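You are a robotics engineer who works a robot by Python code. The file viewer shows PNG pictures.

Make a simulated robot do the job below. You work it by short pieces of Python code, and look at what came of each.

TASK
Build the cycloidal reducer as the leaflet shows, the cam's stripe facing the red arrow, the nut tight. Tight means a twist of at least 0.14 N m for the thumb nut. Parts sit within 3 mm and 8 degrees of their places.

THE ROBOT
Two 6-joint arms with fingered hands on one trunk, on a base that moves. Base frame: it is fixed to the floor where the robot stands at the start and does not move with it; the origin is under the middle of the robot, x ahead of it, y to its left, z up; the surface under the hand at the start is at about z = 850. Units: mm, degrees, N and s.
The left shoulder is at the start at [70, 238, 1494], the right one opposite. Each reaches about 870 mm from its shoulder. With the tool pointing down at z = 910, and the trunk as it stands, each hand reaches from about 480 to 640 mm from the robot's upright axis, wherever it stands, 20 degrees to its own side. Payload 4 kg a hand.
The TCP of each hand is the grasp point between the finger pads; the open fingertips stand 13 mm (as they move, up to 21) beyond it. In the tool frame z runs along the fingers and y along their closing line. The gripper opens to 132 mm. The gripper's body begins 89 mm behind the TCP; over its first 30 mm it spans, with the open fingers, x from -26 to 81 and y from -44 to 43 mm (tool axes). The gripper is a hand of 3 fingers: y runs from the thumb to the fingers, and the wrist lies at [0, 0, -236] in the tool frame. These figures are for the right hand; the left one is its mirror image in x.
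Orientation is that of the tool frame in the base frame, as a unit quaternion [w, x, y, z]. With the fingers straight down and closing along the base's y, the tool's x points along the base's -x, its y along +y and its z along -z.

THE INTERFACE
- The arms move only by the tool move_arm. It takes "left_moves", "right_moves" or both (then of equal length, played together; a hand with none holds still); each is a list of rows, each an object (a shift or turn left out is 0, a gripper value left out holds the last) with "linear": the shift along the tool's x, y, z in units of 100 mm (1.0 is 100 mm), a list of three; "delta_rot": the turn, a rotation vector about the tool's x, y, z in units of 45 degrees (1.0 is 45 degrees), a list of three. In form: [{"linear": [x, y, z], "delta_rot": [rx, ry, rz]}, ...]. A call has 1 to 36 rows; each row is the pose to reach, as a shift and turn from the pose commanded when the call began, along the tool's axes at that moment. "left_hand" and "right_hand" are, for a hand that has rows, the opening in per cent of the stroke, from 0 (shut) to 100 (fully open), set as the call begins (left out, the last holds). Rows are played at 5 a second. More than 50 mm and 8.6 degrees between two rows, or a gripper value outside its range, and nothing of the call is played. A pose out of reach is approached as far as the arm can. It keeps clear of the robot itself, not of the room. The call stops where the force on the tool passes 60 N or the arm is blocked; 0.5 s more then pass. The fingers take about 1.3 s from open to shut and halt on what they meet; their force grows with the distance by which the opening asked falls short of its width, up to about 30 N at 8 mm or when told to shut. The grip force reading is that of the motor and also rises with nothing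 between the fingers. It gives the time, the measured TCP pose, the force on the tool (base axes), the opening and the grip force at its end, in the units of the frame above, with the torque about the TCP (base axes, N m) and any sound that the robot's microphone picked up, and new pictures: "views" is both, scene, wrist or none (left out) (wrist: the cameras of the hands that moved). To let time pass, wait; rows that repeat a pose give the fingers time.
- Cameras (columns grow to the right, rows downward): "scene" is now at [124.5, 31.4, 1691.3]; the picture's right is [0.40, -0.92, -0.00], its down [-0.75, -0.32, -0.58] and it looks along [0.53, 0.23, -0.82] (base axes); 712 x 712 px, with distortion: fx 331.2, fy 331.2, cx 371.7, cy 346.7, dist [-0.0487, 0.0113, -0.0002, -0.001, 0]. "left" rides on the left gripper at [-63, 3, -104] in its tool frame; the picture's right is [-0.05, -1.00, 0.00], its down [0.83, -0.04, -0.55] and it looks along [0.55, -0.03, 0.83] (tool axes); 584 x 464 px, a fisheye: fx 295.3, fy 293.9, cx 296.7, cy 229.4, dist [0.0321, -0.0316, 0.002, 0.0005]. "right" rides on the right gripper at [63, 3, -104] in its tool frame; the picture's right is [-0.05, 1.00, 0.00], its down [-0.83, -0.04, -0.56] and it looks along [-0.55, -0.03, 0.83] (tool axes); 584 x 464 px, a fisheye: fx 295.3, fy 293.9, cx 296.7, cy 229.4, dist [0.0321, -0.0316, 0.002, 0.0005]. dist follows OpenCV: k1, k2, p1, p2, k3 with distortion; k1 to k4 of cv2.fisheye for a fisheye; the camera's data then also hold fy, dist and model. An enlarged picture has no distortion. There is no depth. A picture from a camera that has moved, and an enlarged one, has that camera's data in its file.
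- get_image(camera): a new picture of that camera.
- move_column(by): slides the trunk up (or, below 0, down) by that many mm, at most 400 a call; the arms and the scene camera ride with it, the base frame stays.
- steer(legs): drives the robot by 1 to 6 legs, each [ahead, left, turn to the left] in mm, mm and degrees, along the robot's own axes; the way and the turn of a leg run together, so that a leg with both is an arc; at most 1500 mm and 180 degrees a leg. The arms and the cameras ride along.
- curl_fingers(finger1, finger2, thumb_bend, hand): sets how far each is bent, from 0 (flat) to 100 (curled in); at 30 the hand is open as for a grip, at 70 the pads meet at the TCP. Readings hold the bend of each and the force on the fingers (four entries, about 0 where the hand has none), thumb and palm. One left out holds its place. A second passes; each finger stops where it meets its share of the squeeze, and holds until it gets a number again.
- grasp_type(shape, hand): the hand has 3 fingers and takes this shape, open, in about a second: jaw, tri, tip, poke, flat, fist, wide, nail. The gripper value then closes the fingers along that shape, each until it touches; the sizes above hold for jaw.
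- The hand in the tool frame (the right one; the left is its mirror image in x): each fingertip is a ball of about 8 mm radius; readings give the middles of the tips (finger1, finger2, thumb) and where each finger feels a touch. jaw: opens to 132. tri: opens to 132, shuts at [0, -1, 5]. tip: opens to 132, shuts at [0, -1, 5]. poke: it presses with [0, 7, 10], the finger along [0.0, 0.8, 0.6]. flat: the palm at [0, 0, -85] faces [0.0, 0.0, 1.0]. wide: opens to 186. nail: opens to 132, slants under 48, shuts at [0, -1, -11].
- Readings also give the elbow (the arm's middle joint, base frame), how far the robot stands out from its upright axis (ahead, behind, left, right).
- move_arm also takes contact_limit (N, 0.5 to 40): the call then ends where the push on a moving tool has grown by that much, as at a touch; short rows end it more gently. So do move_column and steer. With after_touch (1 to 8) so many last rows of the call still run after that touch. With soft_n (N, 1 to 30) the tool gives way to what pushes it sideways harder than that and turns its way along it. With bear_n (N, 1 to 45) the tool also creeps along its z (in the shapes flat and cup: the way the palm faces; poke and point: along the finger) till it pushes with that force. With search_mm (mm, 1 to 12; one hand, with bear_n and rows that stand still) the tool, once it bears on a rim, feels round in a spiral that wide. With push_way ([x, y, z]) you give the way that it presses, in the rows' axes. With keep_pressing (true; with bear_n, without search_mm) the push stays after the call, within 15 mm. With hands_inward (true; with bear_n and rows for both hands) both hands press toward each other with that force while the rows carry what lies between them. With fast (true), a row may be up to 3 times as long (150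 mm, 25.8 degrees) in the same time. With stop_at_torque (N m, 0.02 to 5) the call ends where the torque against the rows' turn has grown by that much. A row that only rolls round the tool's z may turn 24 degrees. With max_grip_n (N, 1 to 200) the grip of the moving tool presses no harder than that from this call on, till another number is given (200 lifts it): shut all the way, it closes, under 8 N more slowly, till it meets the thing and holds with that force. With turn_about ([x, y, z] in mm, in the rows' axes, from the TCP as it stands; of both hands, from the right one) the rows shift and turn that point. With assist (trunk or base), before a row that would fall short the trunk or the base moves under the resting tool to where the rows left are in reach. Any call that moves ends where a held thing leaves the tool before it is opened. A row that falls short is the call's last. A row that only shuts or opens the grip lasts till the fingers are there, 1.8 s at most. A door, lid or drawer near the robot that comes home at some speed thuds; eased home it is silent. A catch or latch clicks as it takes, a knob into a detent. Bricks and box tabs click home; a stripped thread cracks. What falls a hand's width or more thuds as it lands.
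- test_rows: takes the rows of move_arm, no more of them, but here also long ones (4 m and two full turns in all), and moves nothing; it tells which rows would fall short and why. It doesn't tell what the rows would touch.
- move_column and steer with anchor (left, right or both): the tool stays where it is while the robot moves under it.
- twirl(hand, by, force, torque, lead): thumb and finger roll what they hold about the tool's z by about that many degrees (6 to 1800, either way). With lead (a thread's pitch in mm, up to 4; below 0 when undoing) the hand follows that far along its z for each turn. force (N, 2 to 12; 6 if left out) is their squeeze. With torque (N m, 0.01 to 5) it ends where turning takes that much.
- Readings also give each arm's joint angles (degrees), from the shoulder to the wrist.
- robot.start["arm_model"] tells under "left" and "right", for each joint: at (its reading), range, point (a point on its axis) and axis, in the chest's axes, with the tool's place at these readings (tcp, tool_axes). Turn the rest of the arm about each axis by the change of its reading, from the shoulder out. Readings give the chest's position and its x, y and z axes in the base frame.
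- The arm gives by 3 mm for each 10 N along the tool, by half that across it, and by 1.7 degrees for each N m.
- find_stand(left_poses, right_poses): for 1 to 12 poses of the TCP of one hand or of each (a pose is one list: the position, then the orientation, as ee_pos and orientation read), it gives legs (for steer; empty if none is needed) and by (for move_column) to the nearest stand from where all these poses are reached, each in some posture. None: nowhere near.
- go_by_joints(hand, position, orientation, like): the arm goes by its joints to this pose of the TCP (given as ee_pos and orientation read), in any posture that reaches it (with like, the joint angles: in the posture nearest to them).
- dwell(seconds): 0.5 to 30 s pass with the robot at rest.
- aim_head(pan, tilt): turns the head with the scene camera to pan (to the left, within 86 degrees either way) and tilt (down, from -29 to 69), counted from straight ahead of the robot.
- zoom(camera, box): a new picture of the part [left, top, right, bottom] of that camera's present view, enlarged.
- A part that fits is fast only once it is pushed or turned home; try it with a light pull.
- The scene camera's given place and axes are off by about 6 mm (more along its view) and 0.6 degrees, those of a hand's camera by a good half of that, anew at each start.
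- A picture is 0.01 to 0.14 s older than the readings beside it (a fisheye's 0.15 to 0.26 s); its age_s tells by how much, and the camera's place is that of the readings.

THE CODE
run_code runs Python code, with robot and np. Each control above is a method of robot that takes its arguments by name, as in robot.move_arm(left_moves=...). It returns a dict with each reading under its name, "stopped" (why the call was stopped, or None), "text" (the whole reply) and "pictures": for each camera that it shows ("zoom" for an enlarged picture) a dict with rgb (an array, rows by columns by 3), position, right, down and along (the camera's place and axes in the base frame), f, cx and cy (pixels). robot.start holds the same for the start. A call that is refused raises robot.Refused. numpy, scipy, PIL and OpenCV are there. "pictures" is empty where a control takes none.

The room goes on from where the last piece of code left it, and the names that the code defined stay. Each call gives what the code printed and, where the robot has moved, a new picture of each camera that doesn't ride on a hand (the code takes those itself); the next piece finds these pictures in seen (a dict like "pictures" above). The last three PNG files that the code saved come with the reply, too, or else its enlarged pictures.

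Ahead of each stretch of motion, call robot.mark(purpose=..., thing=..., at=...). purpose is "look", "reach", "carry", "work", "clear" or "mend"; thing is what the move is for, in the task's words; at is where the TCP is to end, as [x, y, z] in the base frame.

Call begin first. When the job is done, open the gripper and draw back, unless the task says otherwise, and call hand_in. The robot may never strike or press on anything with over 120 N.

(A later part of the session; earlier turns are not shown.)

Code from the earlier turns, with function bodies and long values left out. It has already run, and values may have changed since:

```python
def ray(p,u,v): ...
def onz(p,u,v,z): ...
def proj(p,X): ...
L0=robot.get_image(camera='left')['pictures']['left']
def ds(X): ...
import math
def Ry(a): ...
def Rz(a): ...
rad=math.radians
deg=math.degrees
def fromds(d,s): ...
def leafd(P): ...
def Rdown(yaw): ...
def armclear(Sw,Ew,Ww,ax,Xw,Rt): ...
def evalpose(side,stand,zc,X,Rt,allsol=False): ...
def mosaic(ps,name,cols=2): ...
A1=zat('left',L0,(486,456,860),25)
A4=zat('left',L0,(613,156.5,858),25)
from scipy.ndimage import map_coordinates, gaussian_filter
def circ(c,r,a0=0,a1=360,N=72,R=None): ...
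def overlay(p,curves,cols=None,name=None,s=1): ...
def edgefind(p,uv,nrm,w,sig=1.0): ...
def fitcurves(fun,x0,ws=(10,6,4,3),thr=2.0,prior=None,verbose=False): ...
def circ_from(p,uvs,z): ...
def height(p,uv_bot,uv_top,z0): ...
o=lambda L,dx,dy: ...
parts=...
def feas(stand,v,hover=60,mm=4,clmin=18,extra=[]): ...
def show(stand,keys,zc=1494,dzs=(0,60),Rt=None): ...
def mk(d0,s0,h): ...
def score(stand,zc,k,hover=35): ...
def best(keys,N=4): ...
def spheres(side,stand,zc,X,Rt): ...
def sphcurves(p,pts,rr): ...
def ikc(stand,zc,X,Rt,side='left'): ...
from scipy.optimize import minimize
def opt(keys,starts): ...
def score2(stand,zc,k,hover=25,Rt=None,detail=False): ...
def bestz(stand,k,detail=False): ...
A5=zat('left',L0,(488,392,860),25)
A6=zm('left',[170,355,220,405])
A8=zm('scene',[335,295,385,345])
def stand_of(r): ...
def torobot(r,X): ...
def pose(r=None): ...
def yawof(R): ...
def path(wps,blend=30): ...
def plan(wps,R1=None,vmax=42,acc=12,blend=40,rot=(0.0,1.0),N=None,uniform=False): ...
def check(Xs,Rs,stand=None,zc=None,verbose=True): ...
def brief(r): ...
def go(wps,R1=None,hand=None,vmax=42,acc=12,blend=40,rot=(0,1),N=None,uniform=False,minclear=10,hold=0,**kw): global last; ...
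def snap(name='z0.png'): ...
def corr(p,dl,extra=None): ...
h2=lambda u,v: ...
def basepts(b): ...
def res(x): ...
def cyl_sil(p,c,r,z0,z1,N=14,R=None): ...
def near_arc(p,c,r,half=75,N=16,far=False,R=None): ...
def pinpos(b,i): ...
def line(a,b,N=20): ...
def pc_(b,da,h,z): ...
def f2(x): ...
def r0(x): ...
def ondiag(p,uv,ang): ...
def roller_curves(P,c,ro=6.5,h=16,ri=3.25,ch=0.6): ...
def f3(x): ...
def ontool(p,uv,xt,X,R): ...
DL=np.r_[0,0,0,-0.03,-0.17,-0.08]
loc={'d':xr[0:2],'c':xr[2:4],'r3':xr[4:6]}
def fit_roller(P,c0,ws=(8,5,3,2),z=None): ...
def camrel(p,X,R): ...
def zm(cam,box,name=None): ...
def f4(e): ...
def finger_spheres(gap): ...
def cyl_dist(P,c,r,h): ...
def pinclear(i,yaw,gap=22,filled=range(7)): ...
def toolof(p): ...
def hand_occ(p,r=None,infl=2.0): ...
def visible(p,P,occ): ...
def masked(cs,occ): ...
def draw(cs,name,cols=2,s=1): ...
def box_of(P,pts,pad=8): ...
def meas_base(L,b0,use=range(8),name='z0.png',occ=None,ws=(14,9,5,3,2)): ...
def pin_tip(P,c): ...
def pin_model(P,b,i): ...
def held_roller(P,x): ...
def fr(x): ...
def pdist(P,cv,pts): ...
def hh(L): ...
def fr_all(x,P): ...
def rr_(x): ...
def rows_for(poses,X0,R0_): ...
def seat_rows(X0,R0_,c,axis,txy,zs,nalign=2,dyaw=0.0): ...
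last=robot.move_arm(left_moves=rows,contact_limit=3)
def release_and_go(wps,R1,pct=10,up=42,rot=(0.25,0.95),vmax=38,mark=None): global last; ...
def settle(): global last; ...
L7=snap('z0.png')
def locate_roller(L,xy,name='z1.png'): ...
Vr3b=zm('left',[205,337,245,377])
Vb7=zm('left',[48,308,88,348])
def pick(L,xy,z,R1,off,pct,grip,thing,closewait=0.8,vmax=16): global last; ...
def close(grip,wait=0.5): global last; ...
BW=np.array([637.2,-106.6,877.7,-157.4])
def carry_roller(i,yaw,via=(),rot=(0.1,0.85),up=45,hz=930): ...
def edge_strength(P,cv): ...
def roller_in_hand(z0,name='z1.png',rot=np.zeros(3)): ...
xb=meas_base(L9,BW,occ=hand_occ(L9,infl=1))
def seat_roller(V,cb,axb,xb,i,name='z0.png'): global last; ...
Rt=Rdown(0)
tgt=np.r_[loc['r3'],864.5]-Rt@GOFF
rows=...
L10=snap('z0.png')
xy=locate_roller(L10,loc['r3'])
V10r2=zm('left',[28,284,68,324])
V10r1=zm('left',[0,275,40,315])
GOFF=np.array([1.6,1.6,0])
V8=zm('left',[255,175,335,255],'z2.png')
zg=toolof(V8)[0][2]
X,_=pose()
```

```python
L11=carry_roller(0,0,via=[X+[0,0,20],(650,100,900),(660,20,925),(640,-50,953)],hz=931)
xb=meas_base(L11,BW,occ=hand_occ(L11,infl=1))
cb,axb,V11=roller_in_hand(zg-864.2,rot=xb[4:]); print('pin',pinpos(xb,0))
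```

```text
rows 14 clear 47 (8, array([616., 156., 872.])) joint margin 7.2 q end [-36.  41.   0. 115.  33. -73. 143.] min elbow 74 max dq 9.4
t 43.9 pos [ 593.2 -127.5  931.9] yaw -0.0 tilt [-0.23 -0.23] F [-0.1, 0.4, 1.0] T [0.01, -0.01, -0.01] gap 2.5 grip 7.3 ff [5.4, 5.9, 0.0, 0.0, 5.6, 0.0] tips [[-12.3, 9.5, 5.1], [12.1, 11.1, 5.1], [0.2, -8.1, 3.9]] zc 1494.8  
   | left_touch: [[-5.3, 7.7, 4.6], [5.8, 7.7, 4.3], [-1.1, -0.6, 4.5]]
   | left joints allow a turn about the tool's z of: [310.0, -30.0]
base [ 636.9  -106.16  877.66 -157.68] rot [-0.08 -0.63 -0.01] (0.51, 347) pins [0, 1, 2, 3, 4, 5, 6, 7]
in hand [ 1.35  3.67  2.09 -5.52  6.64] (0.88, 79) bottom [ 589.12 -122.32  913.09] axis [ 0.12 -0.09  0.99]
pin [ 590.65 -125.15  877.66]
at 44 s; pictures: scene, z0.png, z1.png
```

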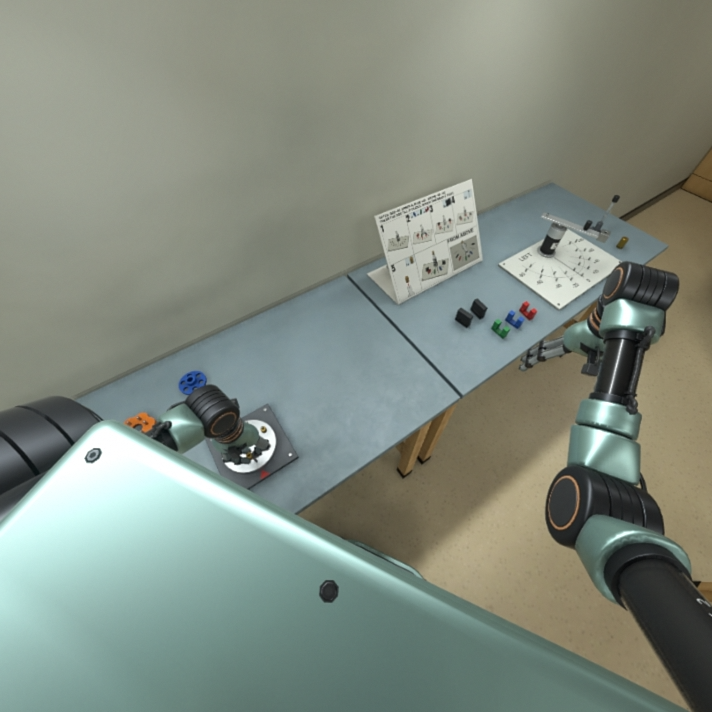

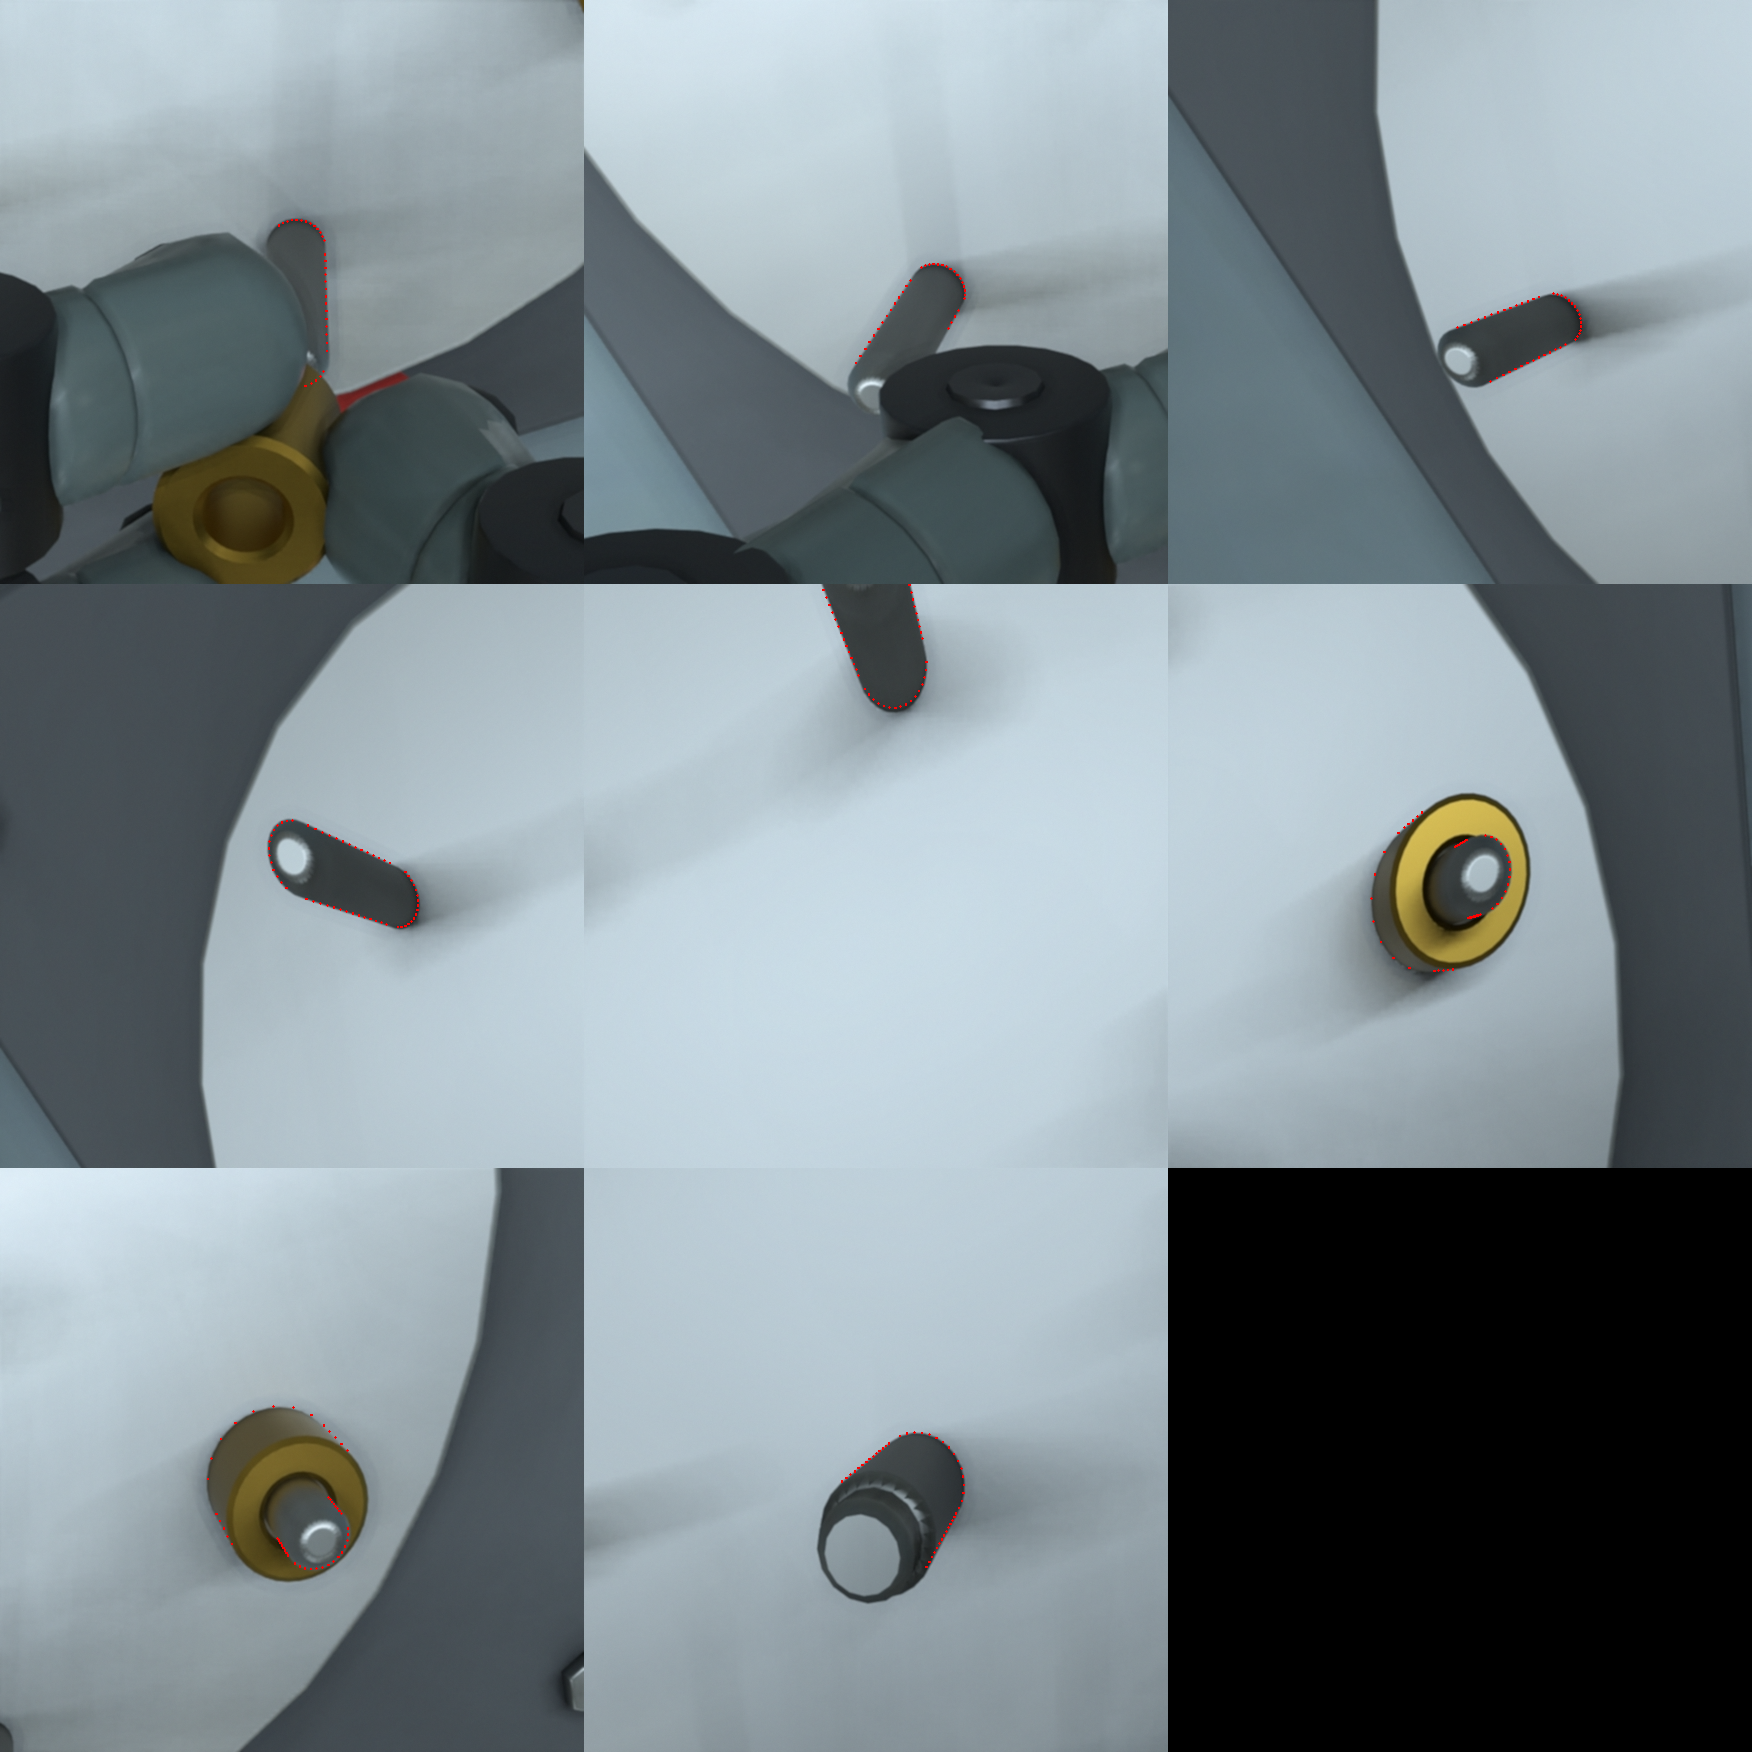

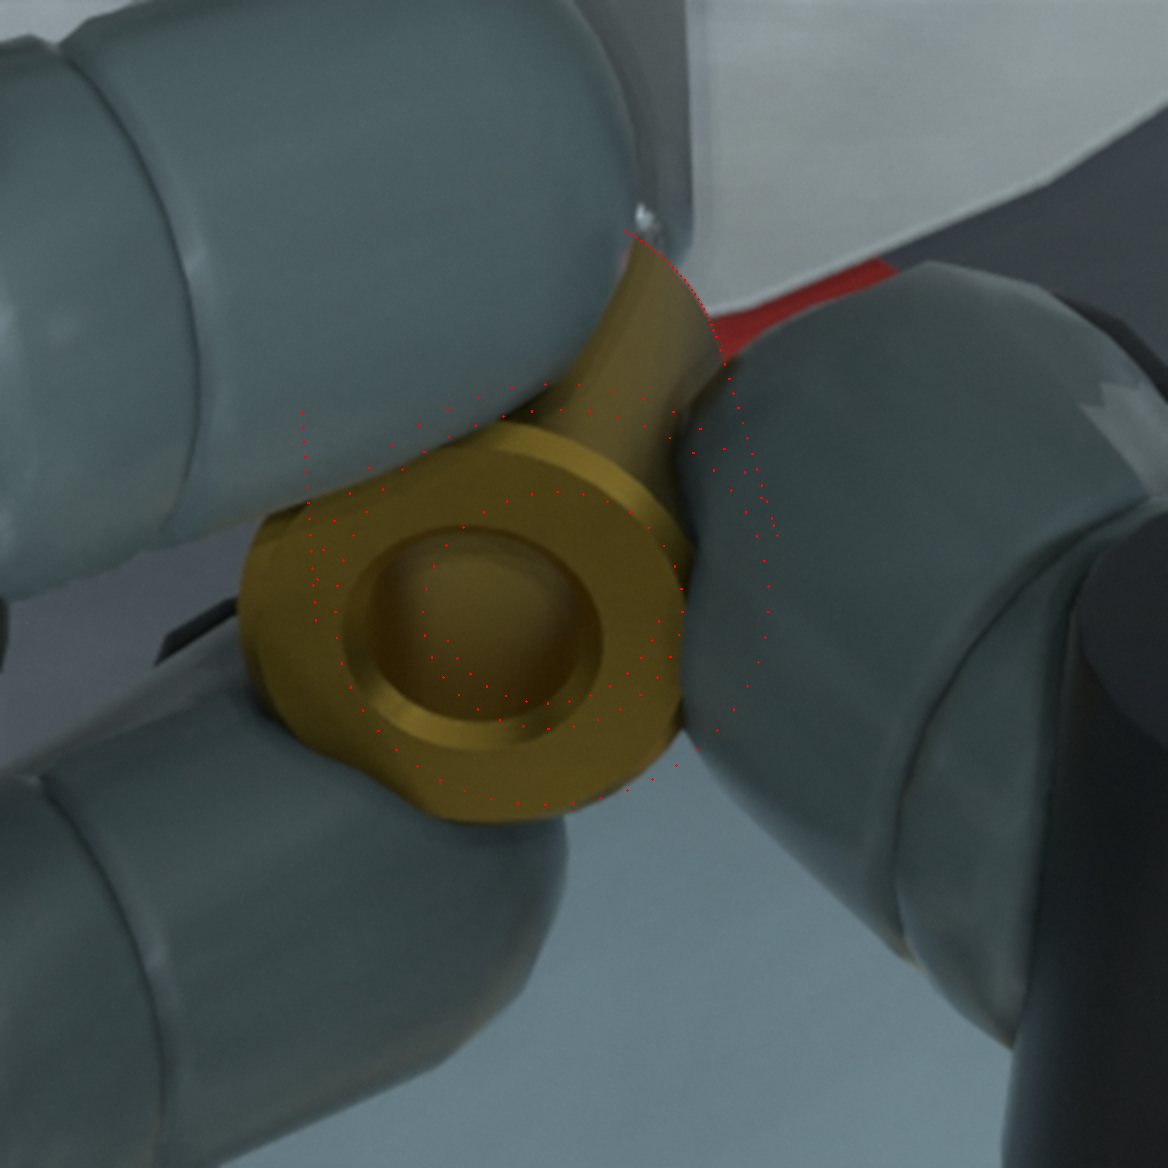

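```python
def roller_in_hand(z0,name='z1.png',rot=np.zeros(3)):
    V=zm('left',[253,173,333,253]); P=corr(V,DL,np.r_[0,0,0,rot]); P['_raw']=V
    def top_curves(x):
        top,c,Rr=held_roller(P,x); z=Rr[:,2]
        return [circ(top,6.36,N=36,R=Rr),circ(top,3.81,N=40,R=Rr),near_arc(P,top-.56*z,3.25,80,20,True,Rr),near_arc(P,top-.56*z,6.92,80,16,False,Rr)]
    def bot_curve(x):
        top,c,Rr=held_roller(P,x); cv=near_arc(P,c+.56*Rr[:,2],6.92,85,60,False,Rr); uv=proj(P,cv); k=np.argsort(uv[:,0])
        return cv[np.sort(k[(uv[k,0]>uv[:,0].mean()+58)&(uv[k,0]<uv[:,0].max()-2)])]
    sc=lambda a,b:sum(edge_strength(P,cv).sum() for cv in top_curves([a,b,z0,2,0]))
    cand=sorted(((sc(a,b),a,b) for a in np.arange(-1.5,5,0.2) for b in np.arange(-2,8,0.2)),reverse=True)[:5]
    best_=max((sc(a0+a,b0+b),a0+a,b0+b) for _,a0,b0 in cand for a in (-.1,0,.1) for b in (-.1,0,.1))
    x=np.array([best_[1],best_[2],z0,2,0.])
    rgb=P['_g1.0']; Y=(rgb[...,0]+rgb[...,1])/2-rgb[...,2]
    def ysc(x):
        cv=bot_curve(x); uv=proj(P,cv); d=np.gradient(uv,axis=0); d/=np.linalg.norm(d,axis=1)[:,None]+1e-9; nr=np.stack([d[:,1],-d[:,0]],1)
        return np.abs((map_coordinates(Y,(uv+2*nr).T[::-1],order=1)-map_coordinates(Y,(uv-2*nr).T[::-1],order=1)).mean())+edge_strength(P,cv).mean()
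    b2=max((ysc([x[0],x[1],z0,a,b])-0.03*((a-3)**2+b*b),a,b) for a in np.arange(-6,10,0.5) for b in np.arange(-6,6.1,0.5)); x[3:]=b2[1:]
    top,c,Rr=held_roller(P,x); ang=[deg(math.atan2(*(Rr.T@(q_-c))[[1,0]])) for q_ in bot_curve(x)[[0,-1]]]
    if ang[1]<ang[0]: ang[1]+=360
    def f(x):
        top,c,Rr=held_roller(P,x); return [(P,cv) for cv in top_curves(x)]+[(P,circ(c+.56*Rr[:,2],6.92,ang[0],ang[1],24,Rr))]
    x,q=fitcurves(f,x,ws=(3,2,2),thr=1.0,prior=lambda x:[(x[2]-z0)/0.15])
    top,c,Rr=held_roller(P,x); overlay(P,[k[1] for k in f(x)]+cyl_sil(P,c,6.92,0,16,14,Rr),name=name,s=2)
    print('in hand',x,q,'bottom',c,'axis',Rr[:,2]); return c,Rr[:,2],V
xb=meas_base(L11,BW,occ=hand_occ(L11,infl=1),name=None,ws=(14,9,6,6,4,4,3,2))
cb,axb,V11=roller_in_hand(zg-864.2,rot=xb[4:]); print('pin',pinpos(xb,0))
```

```text
base [ 636.91 -106.16  877.66 -157.68] rot [-0.08 -0.63 -0.01] (0.51, 348) pins [0, 1, 2, 3, 4, 5, 6, 7]
in hand [2.29 6.01 1.93 2.72 1.51] (0.53, 132) bottom [ 589.66 -122.35  913.08] axis [0.03 0.05 1.  ]
pin [ 590.66 -125.15  877.66]
at 44 s; pictures: z1.png
```

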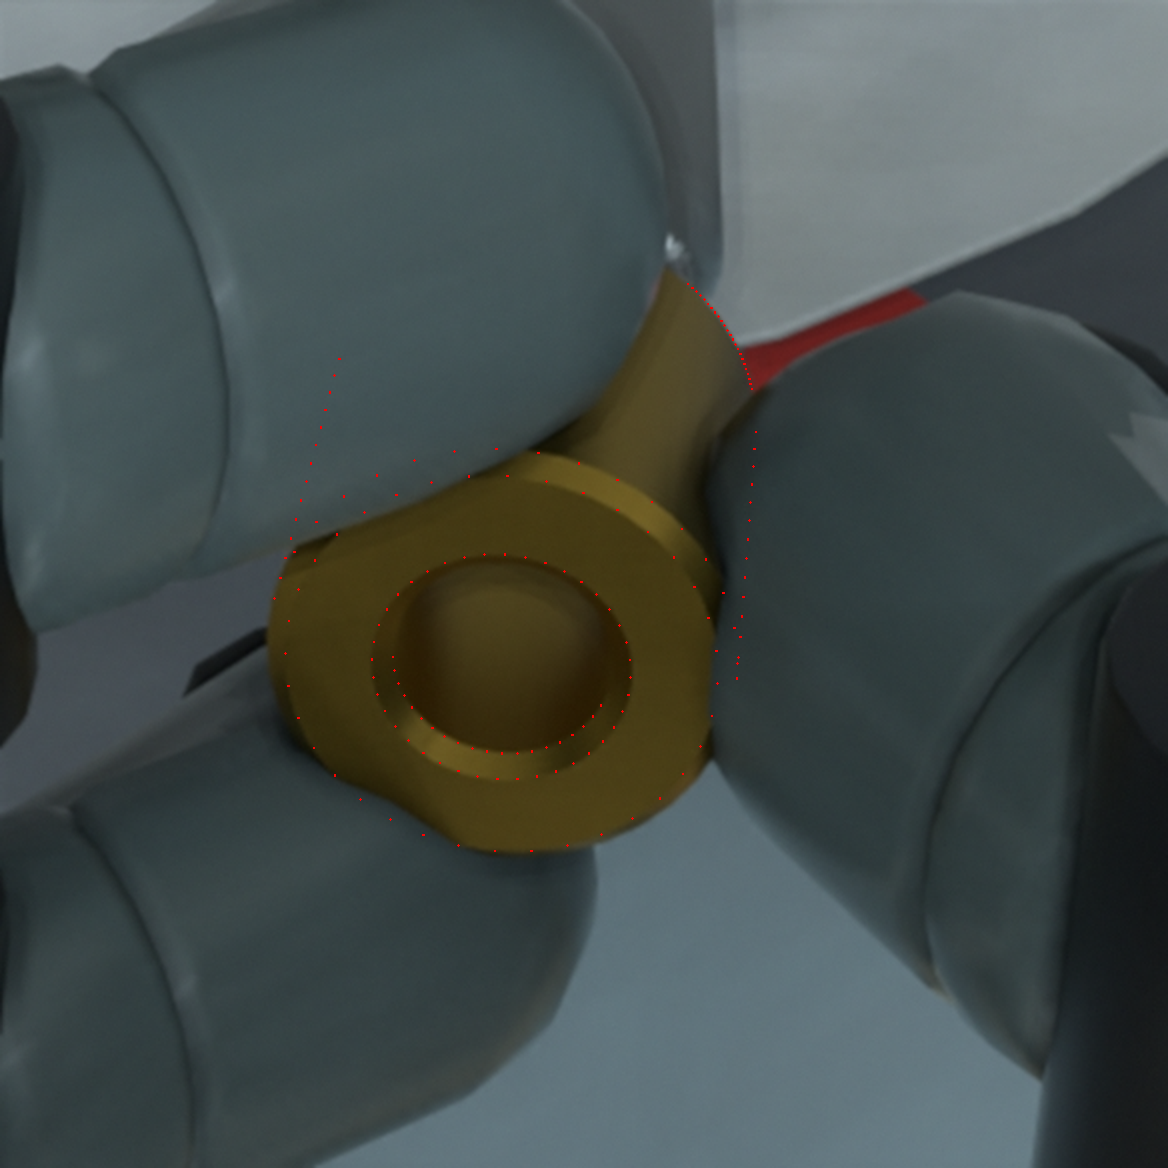

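```python
seat_roller(V11,cb,axb,xb,0)
```

```text
rows 14 clear 89 (12, array([ 593., -131.,  894.])) joint margin 29.4 q end [-32.  30.   0. 108.  23. -75. 136.] min elbow 108 max dq 3.7
t 47.6 pos [ 594.2 -130.4  894.8] yaw 0.1 tilt [1.6  2.98] F [-0.4, -0.5, 2.0] T [-0.03, 0.05, 0.02] gap 2.9 grip 6.9 ff [5.4, 6.4, 0.0, 0.0, 6.7, 0.1] tips [[-12.3, 9.5, 5.1], [11.6, 9.4, 4.5], [0.2, -8.1, 3.9]] zc 1493.9  
   | left_touch: [[-6.3, 8.2, 4.9], [6.2, 8.0, 4.6], [-0.4, -1.7, 3.9]]
   | left joints allow a turn about the tool's z of: [300.0, -30.0]
expected TCP [ 592.9  -131.25  895.84] got [ 593.39 -130.05  895.61]
at 48 s; pictures: scene, z0.png
```

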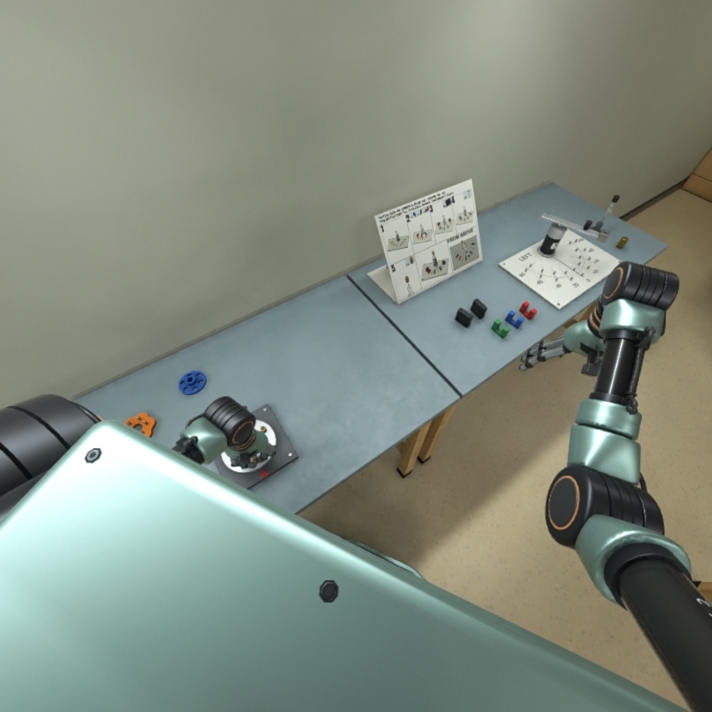

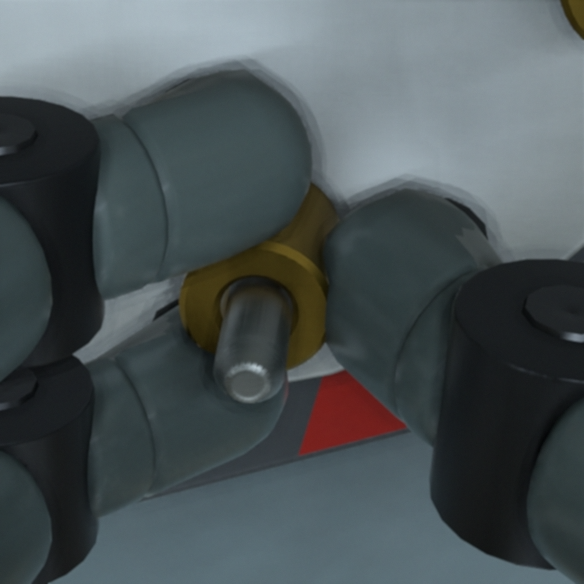

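```python
filled=[6,5,0]
def blob_xy(Z,z=856.3):
    from scipy.ndimage import label
    rgb=Z['rgb'].astype(float); yel=gaussian_filter((rgb[...,0]+rgb[...,1])/2-rgb[...,2],1.5)>4
    lb,nn=label(yel); sizes=np.bincount(lb.ravel()); sizes[0]=0; vv,uu=np.nonzero(lb==sizes.argmax())
    return onz(corr(Z,DL),(uu.min()+uu.max())/2,(vv.min()+vv.max())/2,z)
for nm,Z in dict(r2_now=V10r2,r1_now=V10r1,r2_start=A5,r1_start=A1,r3_start=A4,b_now=Vb7,r3_now=Vr3b).items(): print(nm,blob_xy(Z))
print('b',onz(corr(L10,DL),*h2(32,147),856),'a',onz(corr(L7,DL),*h2(4,516),856),'a scene',onz(A8,1150-712,946-712,856),'b scene',onz(A8,988-712,1303-712,856))
for nm,uv in dict(fr=(887,461),fl=(87,654),g2=(643,559),g1=(163,660)).items(): print(nm,ds(onz(corr(L10,DL),*h2(*uv),850)))
for nm,uv in dict(fl=(471,321),fr=(1072,159),bl=(578,543),g1=(606,291),g2=(985,190)).items(): print(nm,'start',ds(onz(corr(L0,DL),*h2(*uv),850)))
o_,d_=ray(corr(A6,DL),981-712,299); o2,d2=ds(o_),ds(d_); 
for s_ in (252,254,256): print('top corner if s=',s_,o2+d2*(s_-o2[1])/d2[1])
print('blue',onz(corr(L7,DL),*h2(280,38),868),'disc',onz(corr(L7,DL),*h2(208,533),857))
```

```text
r2_now [492.05 393.15 856.3 ]
r1_now [490.69 455.79 856.3 ]
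r2_start [487.99 393.72 856.3 ]
r1_start [486.57 456.77 856.3 ]
r3_start [613.32 158.04 856.3 ]
b_now [696.26 331.51 856.3 ]
r3_now [615.4  159.22 856.3 ]
b [695.85 330.66 856.  ] a [808.02 340.32 856.  ] a scene [791.44 342.7  856.  ] b scene [681.07 332.91 856.  ]
fr [ 573.96 -164.09  850.  ]
fl [571.44 250.   850.  ]
g2 [562.04 -80.99 850.  ]
g1 [559.13 172.92 850.  ]
fl start [568.01 254.04 850.  ]
fr start [ 570.22 -165.54  850.  ]
bl start [378.25 254.55 850.  ]
g1 start [557.67 170.75 850.  ]
g2 start [558.54 -82.5  850.  ]
top corner if s= 252 [ 531.79  252.   1112.58]
top corner if s= 254 [ 529.48  254.   1111.23]
top corner if s= 256 [ 527.17  256.   1109.89]
blue [868.54  59.76 868.  ] disc [750.33 191.41 857.  ]
at 48 s; pictures: none, as the robot has not moved
```

```python
parts.update(base=(637,-106,895),ctr=(637,-106,895),r1=(490.5,456,866),r2=(492,393,866),a=(808,340,866),b=(696,331,866),cam=(542,529,876),nut=(415,522,861),disc=(750,191,862),blue=(868,60,866),ring=(709,491,860))
Lo=np.array([381.5,-168,850.]); Lu=np.array([533-381.5,0,262.]); Llen=np.linalg.norm(Lu); Lu/=Llen
def opt(keys,starts,dmax=150):
    for x0 in starts:
        f=lambda x:-min(bestz(mk(min(x[0],dmax),x[1],x[2]),k) for k in keys)-0.05*np.mean([min(50,bestz(mk(min(x[0],dmax),x[1],x[2]),k)) for k in keys])
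        r=minimize(f,x0,method='Nelder-Mead',options=dict(initial_simplex=np.array(x0)+np.vstack([[0,0,0],np.diag([15,30,3])]),maxfev=100))
        x=r.x; x[0]=min(x[0],dmax); print(np.round(x),{k:bestz(mk(*x),k,True) for k in keys})
opt(['ctr','r1','a','b','cam','disc','blue','ring','nut'],[(130,-180,-43),(140,-210,-41)])
for a_ in [(130,-180,-43),(140,-195,-42),(135,-185,-43)]:
    print(a_,{k:bestz(mk(*a_),k,True) for k in ['ctr','r1','r2','a','b','cam','disc','blue','ring','nut']},'r2 tilt',score2(mk(*a_),1494,'r2',Rt=Rdown(22)@Ry(rad(4)),detail=True))
```

```text
[ 131. -186.  -43.] {'ctr': (34, 'cl12', 1494), 'r1': (30, 'lim1', 1494), 'a': (39, 'cl17', 1410), 'b': (64, 'cl14', 1494), 'cam': (44, 'q2', 1470), 'disc': (28, 'cl15', 1494), 'blue': (29, 'str', 1440), 'ring': (36, 'str', 1380), 'nut': (28, 'cl8', 1494)}
[ 150. -209.  -41.] {'ctr': (39, 'cl12', 1494), 'r1': (26, 'lim1', 1494), 'a': (35, 'str', 1440), 'b': (66, 'cl14', 1494), 'cam': (44, 'q2', 1470), 'disc': (26, 'cl15', 1494), 'blue': (28, 'str', 1470), 'ring': (43, 'q2', 1380), 'nut': (26, 'cl9', 1494)}
(130, -180, -43) {'ctr': (34, 'cl12', 1494), 'r1': (34, 'lim1', 1494), 'r2': (17, 'lim1', 1494), 'a': (38, 'cl17', 1410), 'b': (61, 'cl14', 1494), 'cam': (43, 'q2', 1470), 'disc': (27, 'cl15', 1494), 'blue': (18, 'str', 1440), 'ring': (40, 'str', 1380), 'nut': (26, 'lim1', 1494)} r2 tilt (31, 'cl9')
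(140, -195, -42) {'ctr': (37, 'cl12', 1494), 'r1': (31, 'lim1', 1494), 'r2': (9, 'lim1', 1494), 'a': (35, 'cl17', 1410), 'b': (63, 'cl14', 1494), 'cam': (43, 'q2', 1470), 'disc': (26, 'cl15', 1494), 'blue': (31, 'cl17', 1440), 'ring': (42, 'cl17', 1380), 'nut': (28, 'cl8', 1494)} r2 tilt (31, 'lim1')
(135, -185, -43) {'ctr': (34, 'cl12', 1494), 'r1': (28, 'lim1', 1494), 'r2': (8, 'lim1', 1494), 'a': (36, 'cl17', 1410), 'b': (64, 'cl14', 1494), 'cam': (42, 'q2', 1470), 'disc': (27, 'cl15', 1494), 'blue': (34, 'str', 1440), 'ring': (43, 'cl17', 1380), 'nut': (24, 'lim1', 1494)} r2 tilt (30, 'lim1')
at 48 s; pictures: none, as the robot has not moved
```

```python
SB=mk(133,-184,-43); cur=stand_of(last); print(SB,cur)
def carry_by_base(X,R,s0,s1):
    Q=Rz(rad(s1[2]-s0[2])); return Q@(np.array(X,float)-[s0[0],s0[1],0])+[s1[0],s1[1],0],Q@R
Hb=np.array([696,331,905.]); XA,RA=carry_by_base(Hb,Rdown(-20),SB,cur); print(XA,yawof(RA))
dv=Rz(-rad(cur[2]))@np.array([SB[0]-cur[0],SB[1]-cur[1],0]); legs=[[round(dv[0]),round(dv[1]),0],[0,0,round(SB[2]-cur[2],1)]]; print(legs)
for s in np.linspace(0,2,11):
    stn=(cur[0]+min(s,1)*(SB[0]-cur[0]),cur[1]+min(s,1)*(SB[1]-cur[1]),cur[2]+max(s-1,0)*(SB[2]-cur[2]))
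    Xk,Rk=carry_by_base(XA,RA,cur,stn); r=ikc(stn,1494,Xk,Rk); print(np.round(Xk),round(r[1]),np.round(r[0]))
X,_=pose(); rows,Xs,Rs=plan([X+[0,0,52],(640,-100,953),(720,-50,945),XA],RA,38,9,20,(0.2,0.95)); check(Xs,Rs)
```

```text
(np.float64(193.0191599812012), np.float64(-119.5349483630266), -20.62992796726721) (176.4, -292.2, -36.3)
[782.37   5.74 905.  ] -35.67007203273278
[[-89, 149, 0], [0, 0, 15.7]]
[782.   6. 905.] 86 [-12.  51.   0.  68.  57. -65.  72.]
[786.  40. 905.] 93 [-12.  51.   0.  68.  57. -65.  72.]
[789.  75. 905.] 100 [-12.  51.   0.  68.  57. -65.  72.]
[792. 109. 905.] 108 [-12.  51.   0.  68.  57. -65.  72.]
[796. 144. 905.] 108 [-12.  51.   0.  68.  57. -65.  72.]
[799. 178. 905.] 110 [-12.  51.   0.  68.  57. -65.  72.]
[782. 211. 905.] 109 [-12.  51.   0.  68.  57. -65.  72.]
[763. 243. 905.] 108 [-12.  51.   0.  68.  57. -65.  72.]
[742. 273. 905.] 107 [-12.  51.   0.  68.  57. -65.  72.]
[720. 303. 905.] 100 [-12.  51.   0.  68.  57. -65.  72.]
[696. 331. 905.] 92 [-12.  51.   0.  68.  57. -65.  72.]
  rows 12 clear 86 (13, array([782.,   6., 905.])) joint margin 27.8 q end [-12.  51.   0.  68.  57. -65.  72.] min elbow 68 max dq 14.5
at 48 s; pictures: none, as the robot has not moved
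```

```python
release_and_go([(640,-100,953),(720,-50,945),XA],RA,pct=13,up=52,rot=(0.2,0.95),mark=('roller','roller',(696,331,866)))
last=robot.steer(legs=legs); brief(last); print(stand_of(last),ds(stand_of(last)[:2]),last['stands out'])
settle(); L12=snap('z0.png'); xy=locate_roller(L12,(696,331))
```

```text
rows 12 clear 86 (13, array([782.,   6., 905.])) joint margin 27.8 q end [-12.  51.   0.  68.  57. -65.  72.] min elbow 68 max dq 14.5
t 48.6 pos [ 594.2 -130.1  895.2] yaw 0.1 tilt [1.6  2.98] F [-0.5, 0.6, 1.9] T [-0.03, 0.02, -0.02] gap 19.3 grip 0.0 ff [0.1, 0.0, 0.2, 0.0, 2.2, 0.0] tips [[-12.1, 16.8, 4.9], [11.7, 16.7, 5.1], [-0.1, -17.3, 4.5]] zc 1493.9  
   | left_mean force: [-0.02, 0.02, 1.34]
   | left_touch: [-, -, [4.8, -19.9, 14.0]]
   | right_mean force: [-0.32, -0.02, -0.07]
   | left joints allow a turn about the tool's z of: [300.0, -30.0]
t 51.3 pos [780.7   6.  904.3] yaw -35.7 tilt [-0.32 -0.26] F [0.9, -0.4, 0.8] T [0.0, 0.0, 0.02] gap 18.0 grip 0.1 ff [0.0, 0.0, 0.1, 0.1, 0.0, 0.1] tips [[-12.1, 16.8, 4.9], [11.7, 16.7, 5.1], [-0.1, -17.3, 4.5]] zc 1494.4  
   | left joints allow a turn about the tool's z of: [240.0, -100.0]
t 54.4 pos [694.3 328.6 903.8] yaw -19.9 tilt [ 0.09 -0.13] F [-0.2, -0.7, -0.1] T [0.02, 0.03, 0.0] gap 18.0 grip 0.1 ff [0.1, 0.0, 0.0, 0.0, 0.1, 0.1] tips [[-12.1, 16.8, 4.9], [11.7, 16.7, 5.1], [-0.1, -17.3, 4.5]] zc 1493.2  
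(196.7, -119.5, -20.2) [ 136.42 -185.37] [632.0, 270.0, 652.0, 297.0]
roller [694.61 333.79] (0.51, 109) blob [694.42 333.95] expected (696, 331)
at 55 s; pictures: scene, z0.png, z1.png
```

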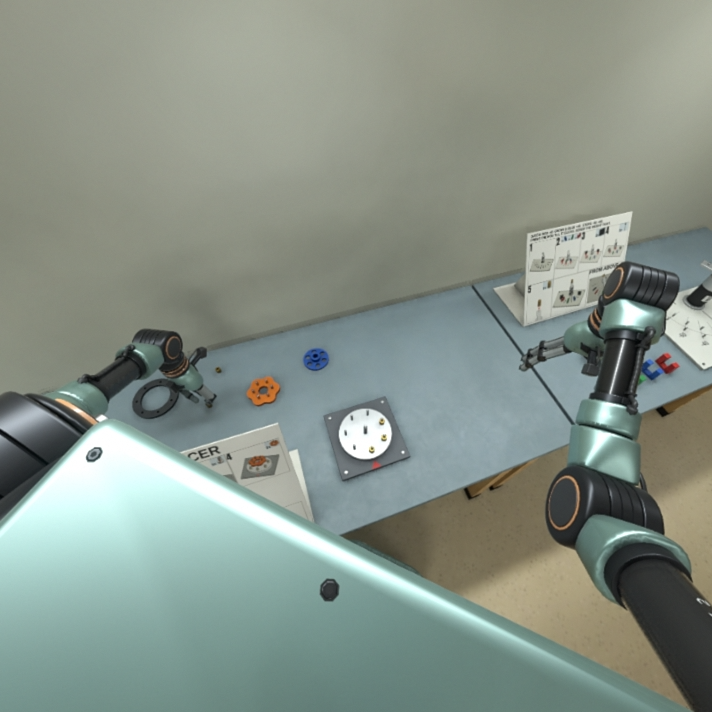

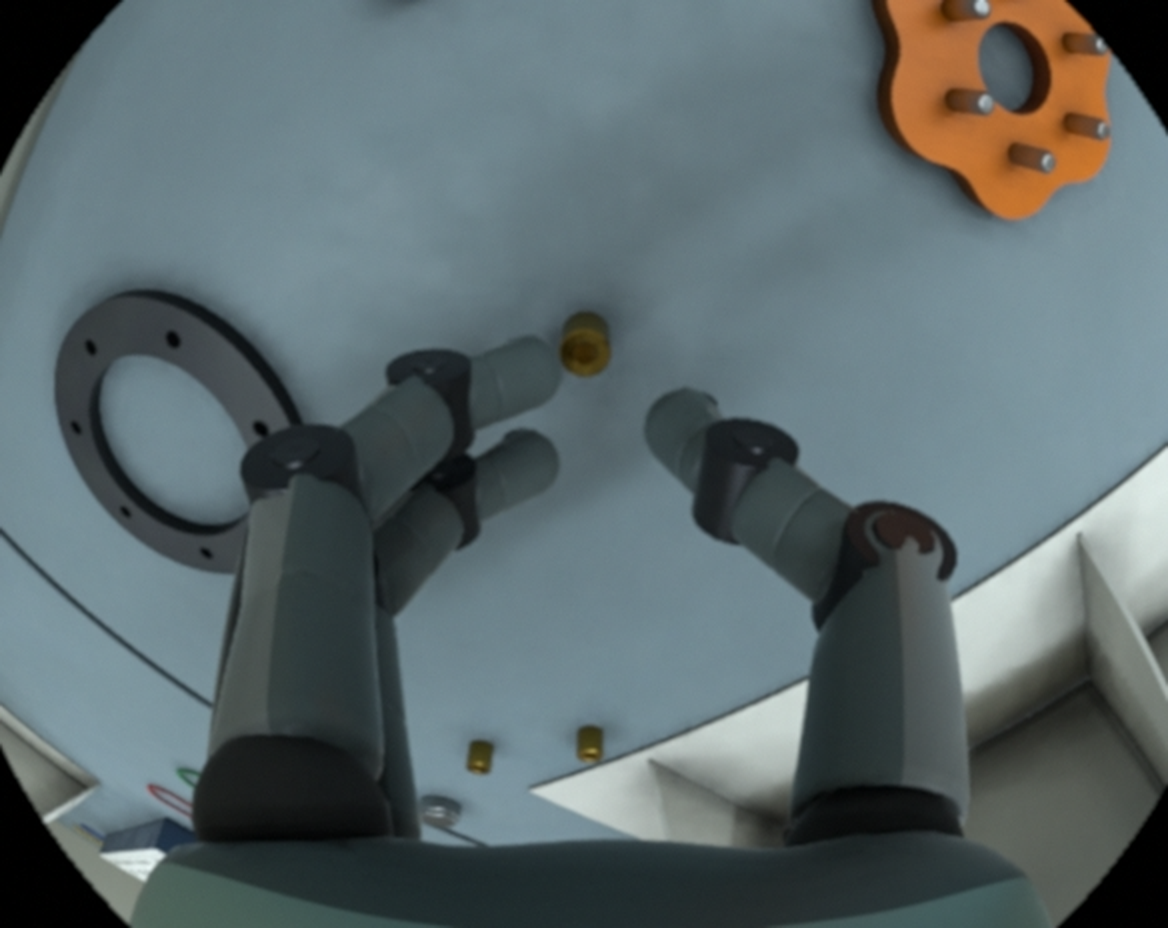

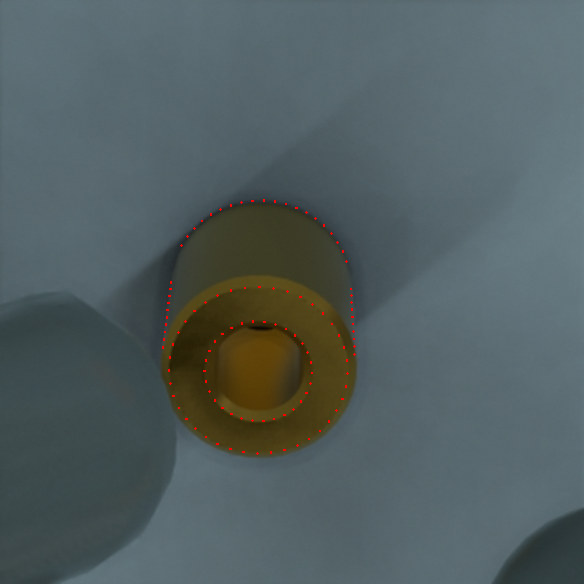

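```python
Vring=zm('left',[20,138,170,292]); Vdisc2=zm('left',[430,0,565,118]); V12r2=zm('left',[275,352,315,392]); V12r1=zm('left',[220,358,260,398]); V12n=zm('left',[200,385,240,425])
print('r2',blob_xy(V12r2),'r1',blob_xy(V12r1),'g1',ds(onz(corr(L12,DL),*h2(651,761),850)),'fl',ds(onz(corr(L12,DL),*h2(530,790),850)),'g2',ds(onz(corr(L12,DL),*h2(1080,535),850)))
def seat_roller(V,cb,axb,xb,i,name='z0.png'):
    global last
    X,R=toolof(V); pp=pinpos(xb,i); zb=xb[2]; h0=cb[2]-zb
    zs=[zb+h for h in (h0-1.2,h0-3,30.3,27.8,25.3,21.3,16.3,11.3,6.7,3.2,1.2,0,-0.8)]
    rows,poses=seat_rows(X,R,cb,axb,pp[:2],zs); cl,mm=check([p[0] for p in poses],[p[1] for p in poses]); assert cl>8 and mm>1
    last=robot.move_arm(left_moves=rows,contact_limit=3); brief(last)
    V=zm('left',[235,155,355,275],name); print('expected TCP',poses[-2][0],'got',toolof(V)[0])
def held_ok(): 
    ff=last['left_finger forces']; return ff[4]>1.5 and ff[0]>0.5 and ff[1]>0.5
pick(L12,xy,865.4,Rdown(-20),GOFF,19,7,'roller')
close(7,wait=0)
V8=zm('left',[255,175,335,255],'z2.png'); zg=toolof(V8)[0][2]; print('grasp z',zg)
if not held_ok(): settle(); brief(last)
assert held_ok()
X,_=pose()
L13=carry_roller(4,-57,via=[X+[0,0,40],(690,200,935),(680,0,953)],hz=931)
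xb=meas_base(L13,BW,occ=hand_occ(L13,infl=1),ws=(20,14,9,6,4,3,2))
cb,axb,V13=roller_in_hand(zg-864.2,rot=xb[4:]); print('pin',pinpos(xb,4))
```

```text
r2 [486.99 396.48 856.3 ] r1 [485.54 460.31 856.3 ] g1 [554.24 175.9  850.  ] fl [567.11 258.69 850.  ] g2 [555.24 -81.02 850.  ]
  rows 5 clear 61 (14, array([695., 331., 863.])) joint margin 50.7 q end [ -6.  44.   0.  58.  51. -62.  66.] min elbow 58 max dq 4.0
t 56.1 pos [695.7 329.7 864.9] yaw -19.9 tilt [-0.04 -0.23] F [0.8, -0.3, 0.2] T [-0.01, -0.03, -0.01] gap 25.8 grip 0.1 ff [0.0, 0.1, 0.1, 0.0, 0.1, 0.1] tips [[-12.1, 21.6, 5.4], [11.9, 20.4, 5.6], [-0.4, -21.0, 4.4]] zc 1494.5  
   | left joints allow a turn about the tool's z of: [230.0, -100.0]
t 57.6 pos [694.7 330.4 863.3] yaw -19.9 tilt [ 0.09 -0.13] F [1.2, 0.6, 0.7] T [0.01, 0.05, 0.0] gap 2.9 grip 6.8 ff [1.3, 3.0, 0.0, 0.0, 3.4, 0.0] tips [[-12.6, 7.8, 5.0], [11.5, 13.9, 4.8], [0.6, -9.7, 3.7]] zc 1494.4  
   | left_mean force: [0.02, 0.01, 0.51]
   | left_touch: [[-5.4, 4.7, 4.7], [7.8, 8.0, 7.4], [1.1, -3.1, 5.6]]
   | right_mean force: [0.07, -0.19, -0.06]
   | left joints allow a turn about the tool's z of: [230.0, -100.0]
grasp z 866.3507341316173
  rows 18 clear 19 (13, array([682.,  47., 949.])) joint margin 13.7 q end [  8.  -9.   0.  84.  -9. -92.  54.] min elbow 60 max dq 6.8
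t 61.6 pos [ 688.9 -112.3  930.7] yaw -57.0 tilt [-0.4   0.22] F [-0.1, -0.2, -0.8] T [0.01, 0.02, -0.01] gap 1.8 grip 4.6 ff [2.4, 5.2, 0.0, 0.0, 4.7, 0.0] tips [[-12.6, 7.8, 5.0], [12.0, 12.4, 5.3], [0.2, -8.5, 4.3]] zc 1493.9  
   | left_touch: [[-5.0, 6.0, 5.8], [7.0, 8.6, 5.2], [0.9, -1.9, 4.0]]
   | left joints allow a turn about the tool's z of: [220.0, -110.0]
base [ 636.13 -103.19  880.01 -157.29] rot [-0.51  0.04  0.02] (0.44, 175) pins [0, 2, 4, 5, 6]
in hand [ 4.23  3.62  0.66  3.33 -0.07] (0.4, 137) bottom [ 688.1  -106.12  915.11] axis [0.05 0.03 1.  ]
pin [ 686.06 -105.81  880.01]
at 62 s; pictures: scene, z2.png, z0.png, z1.png
```

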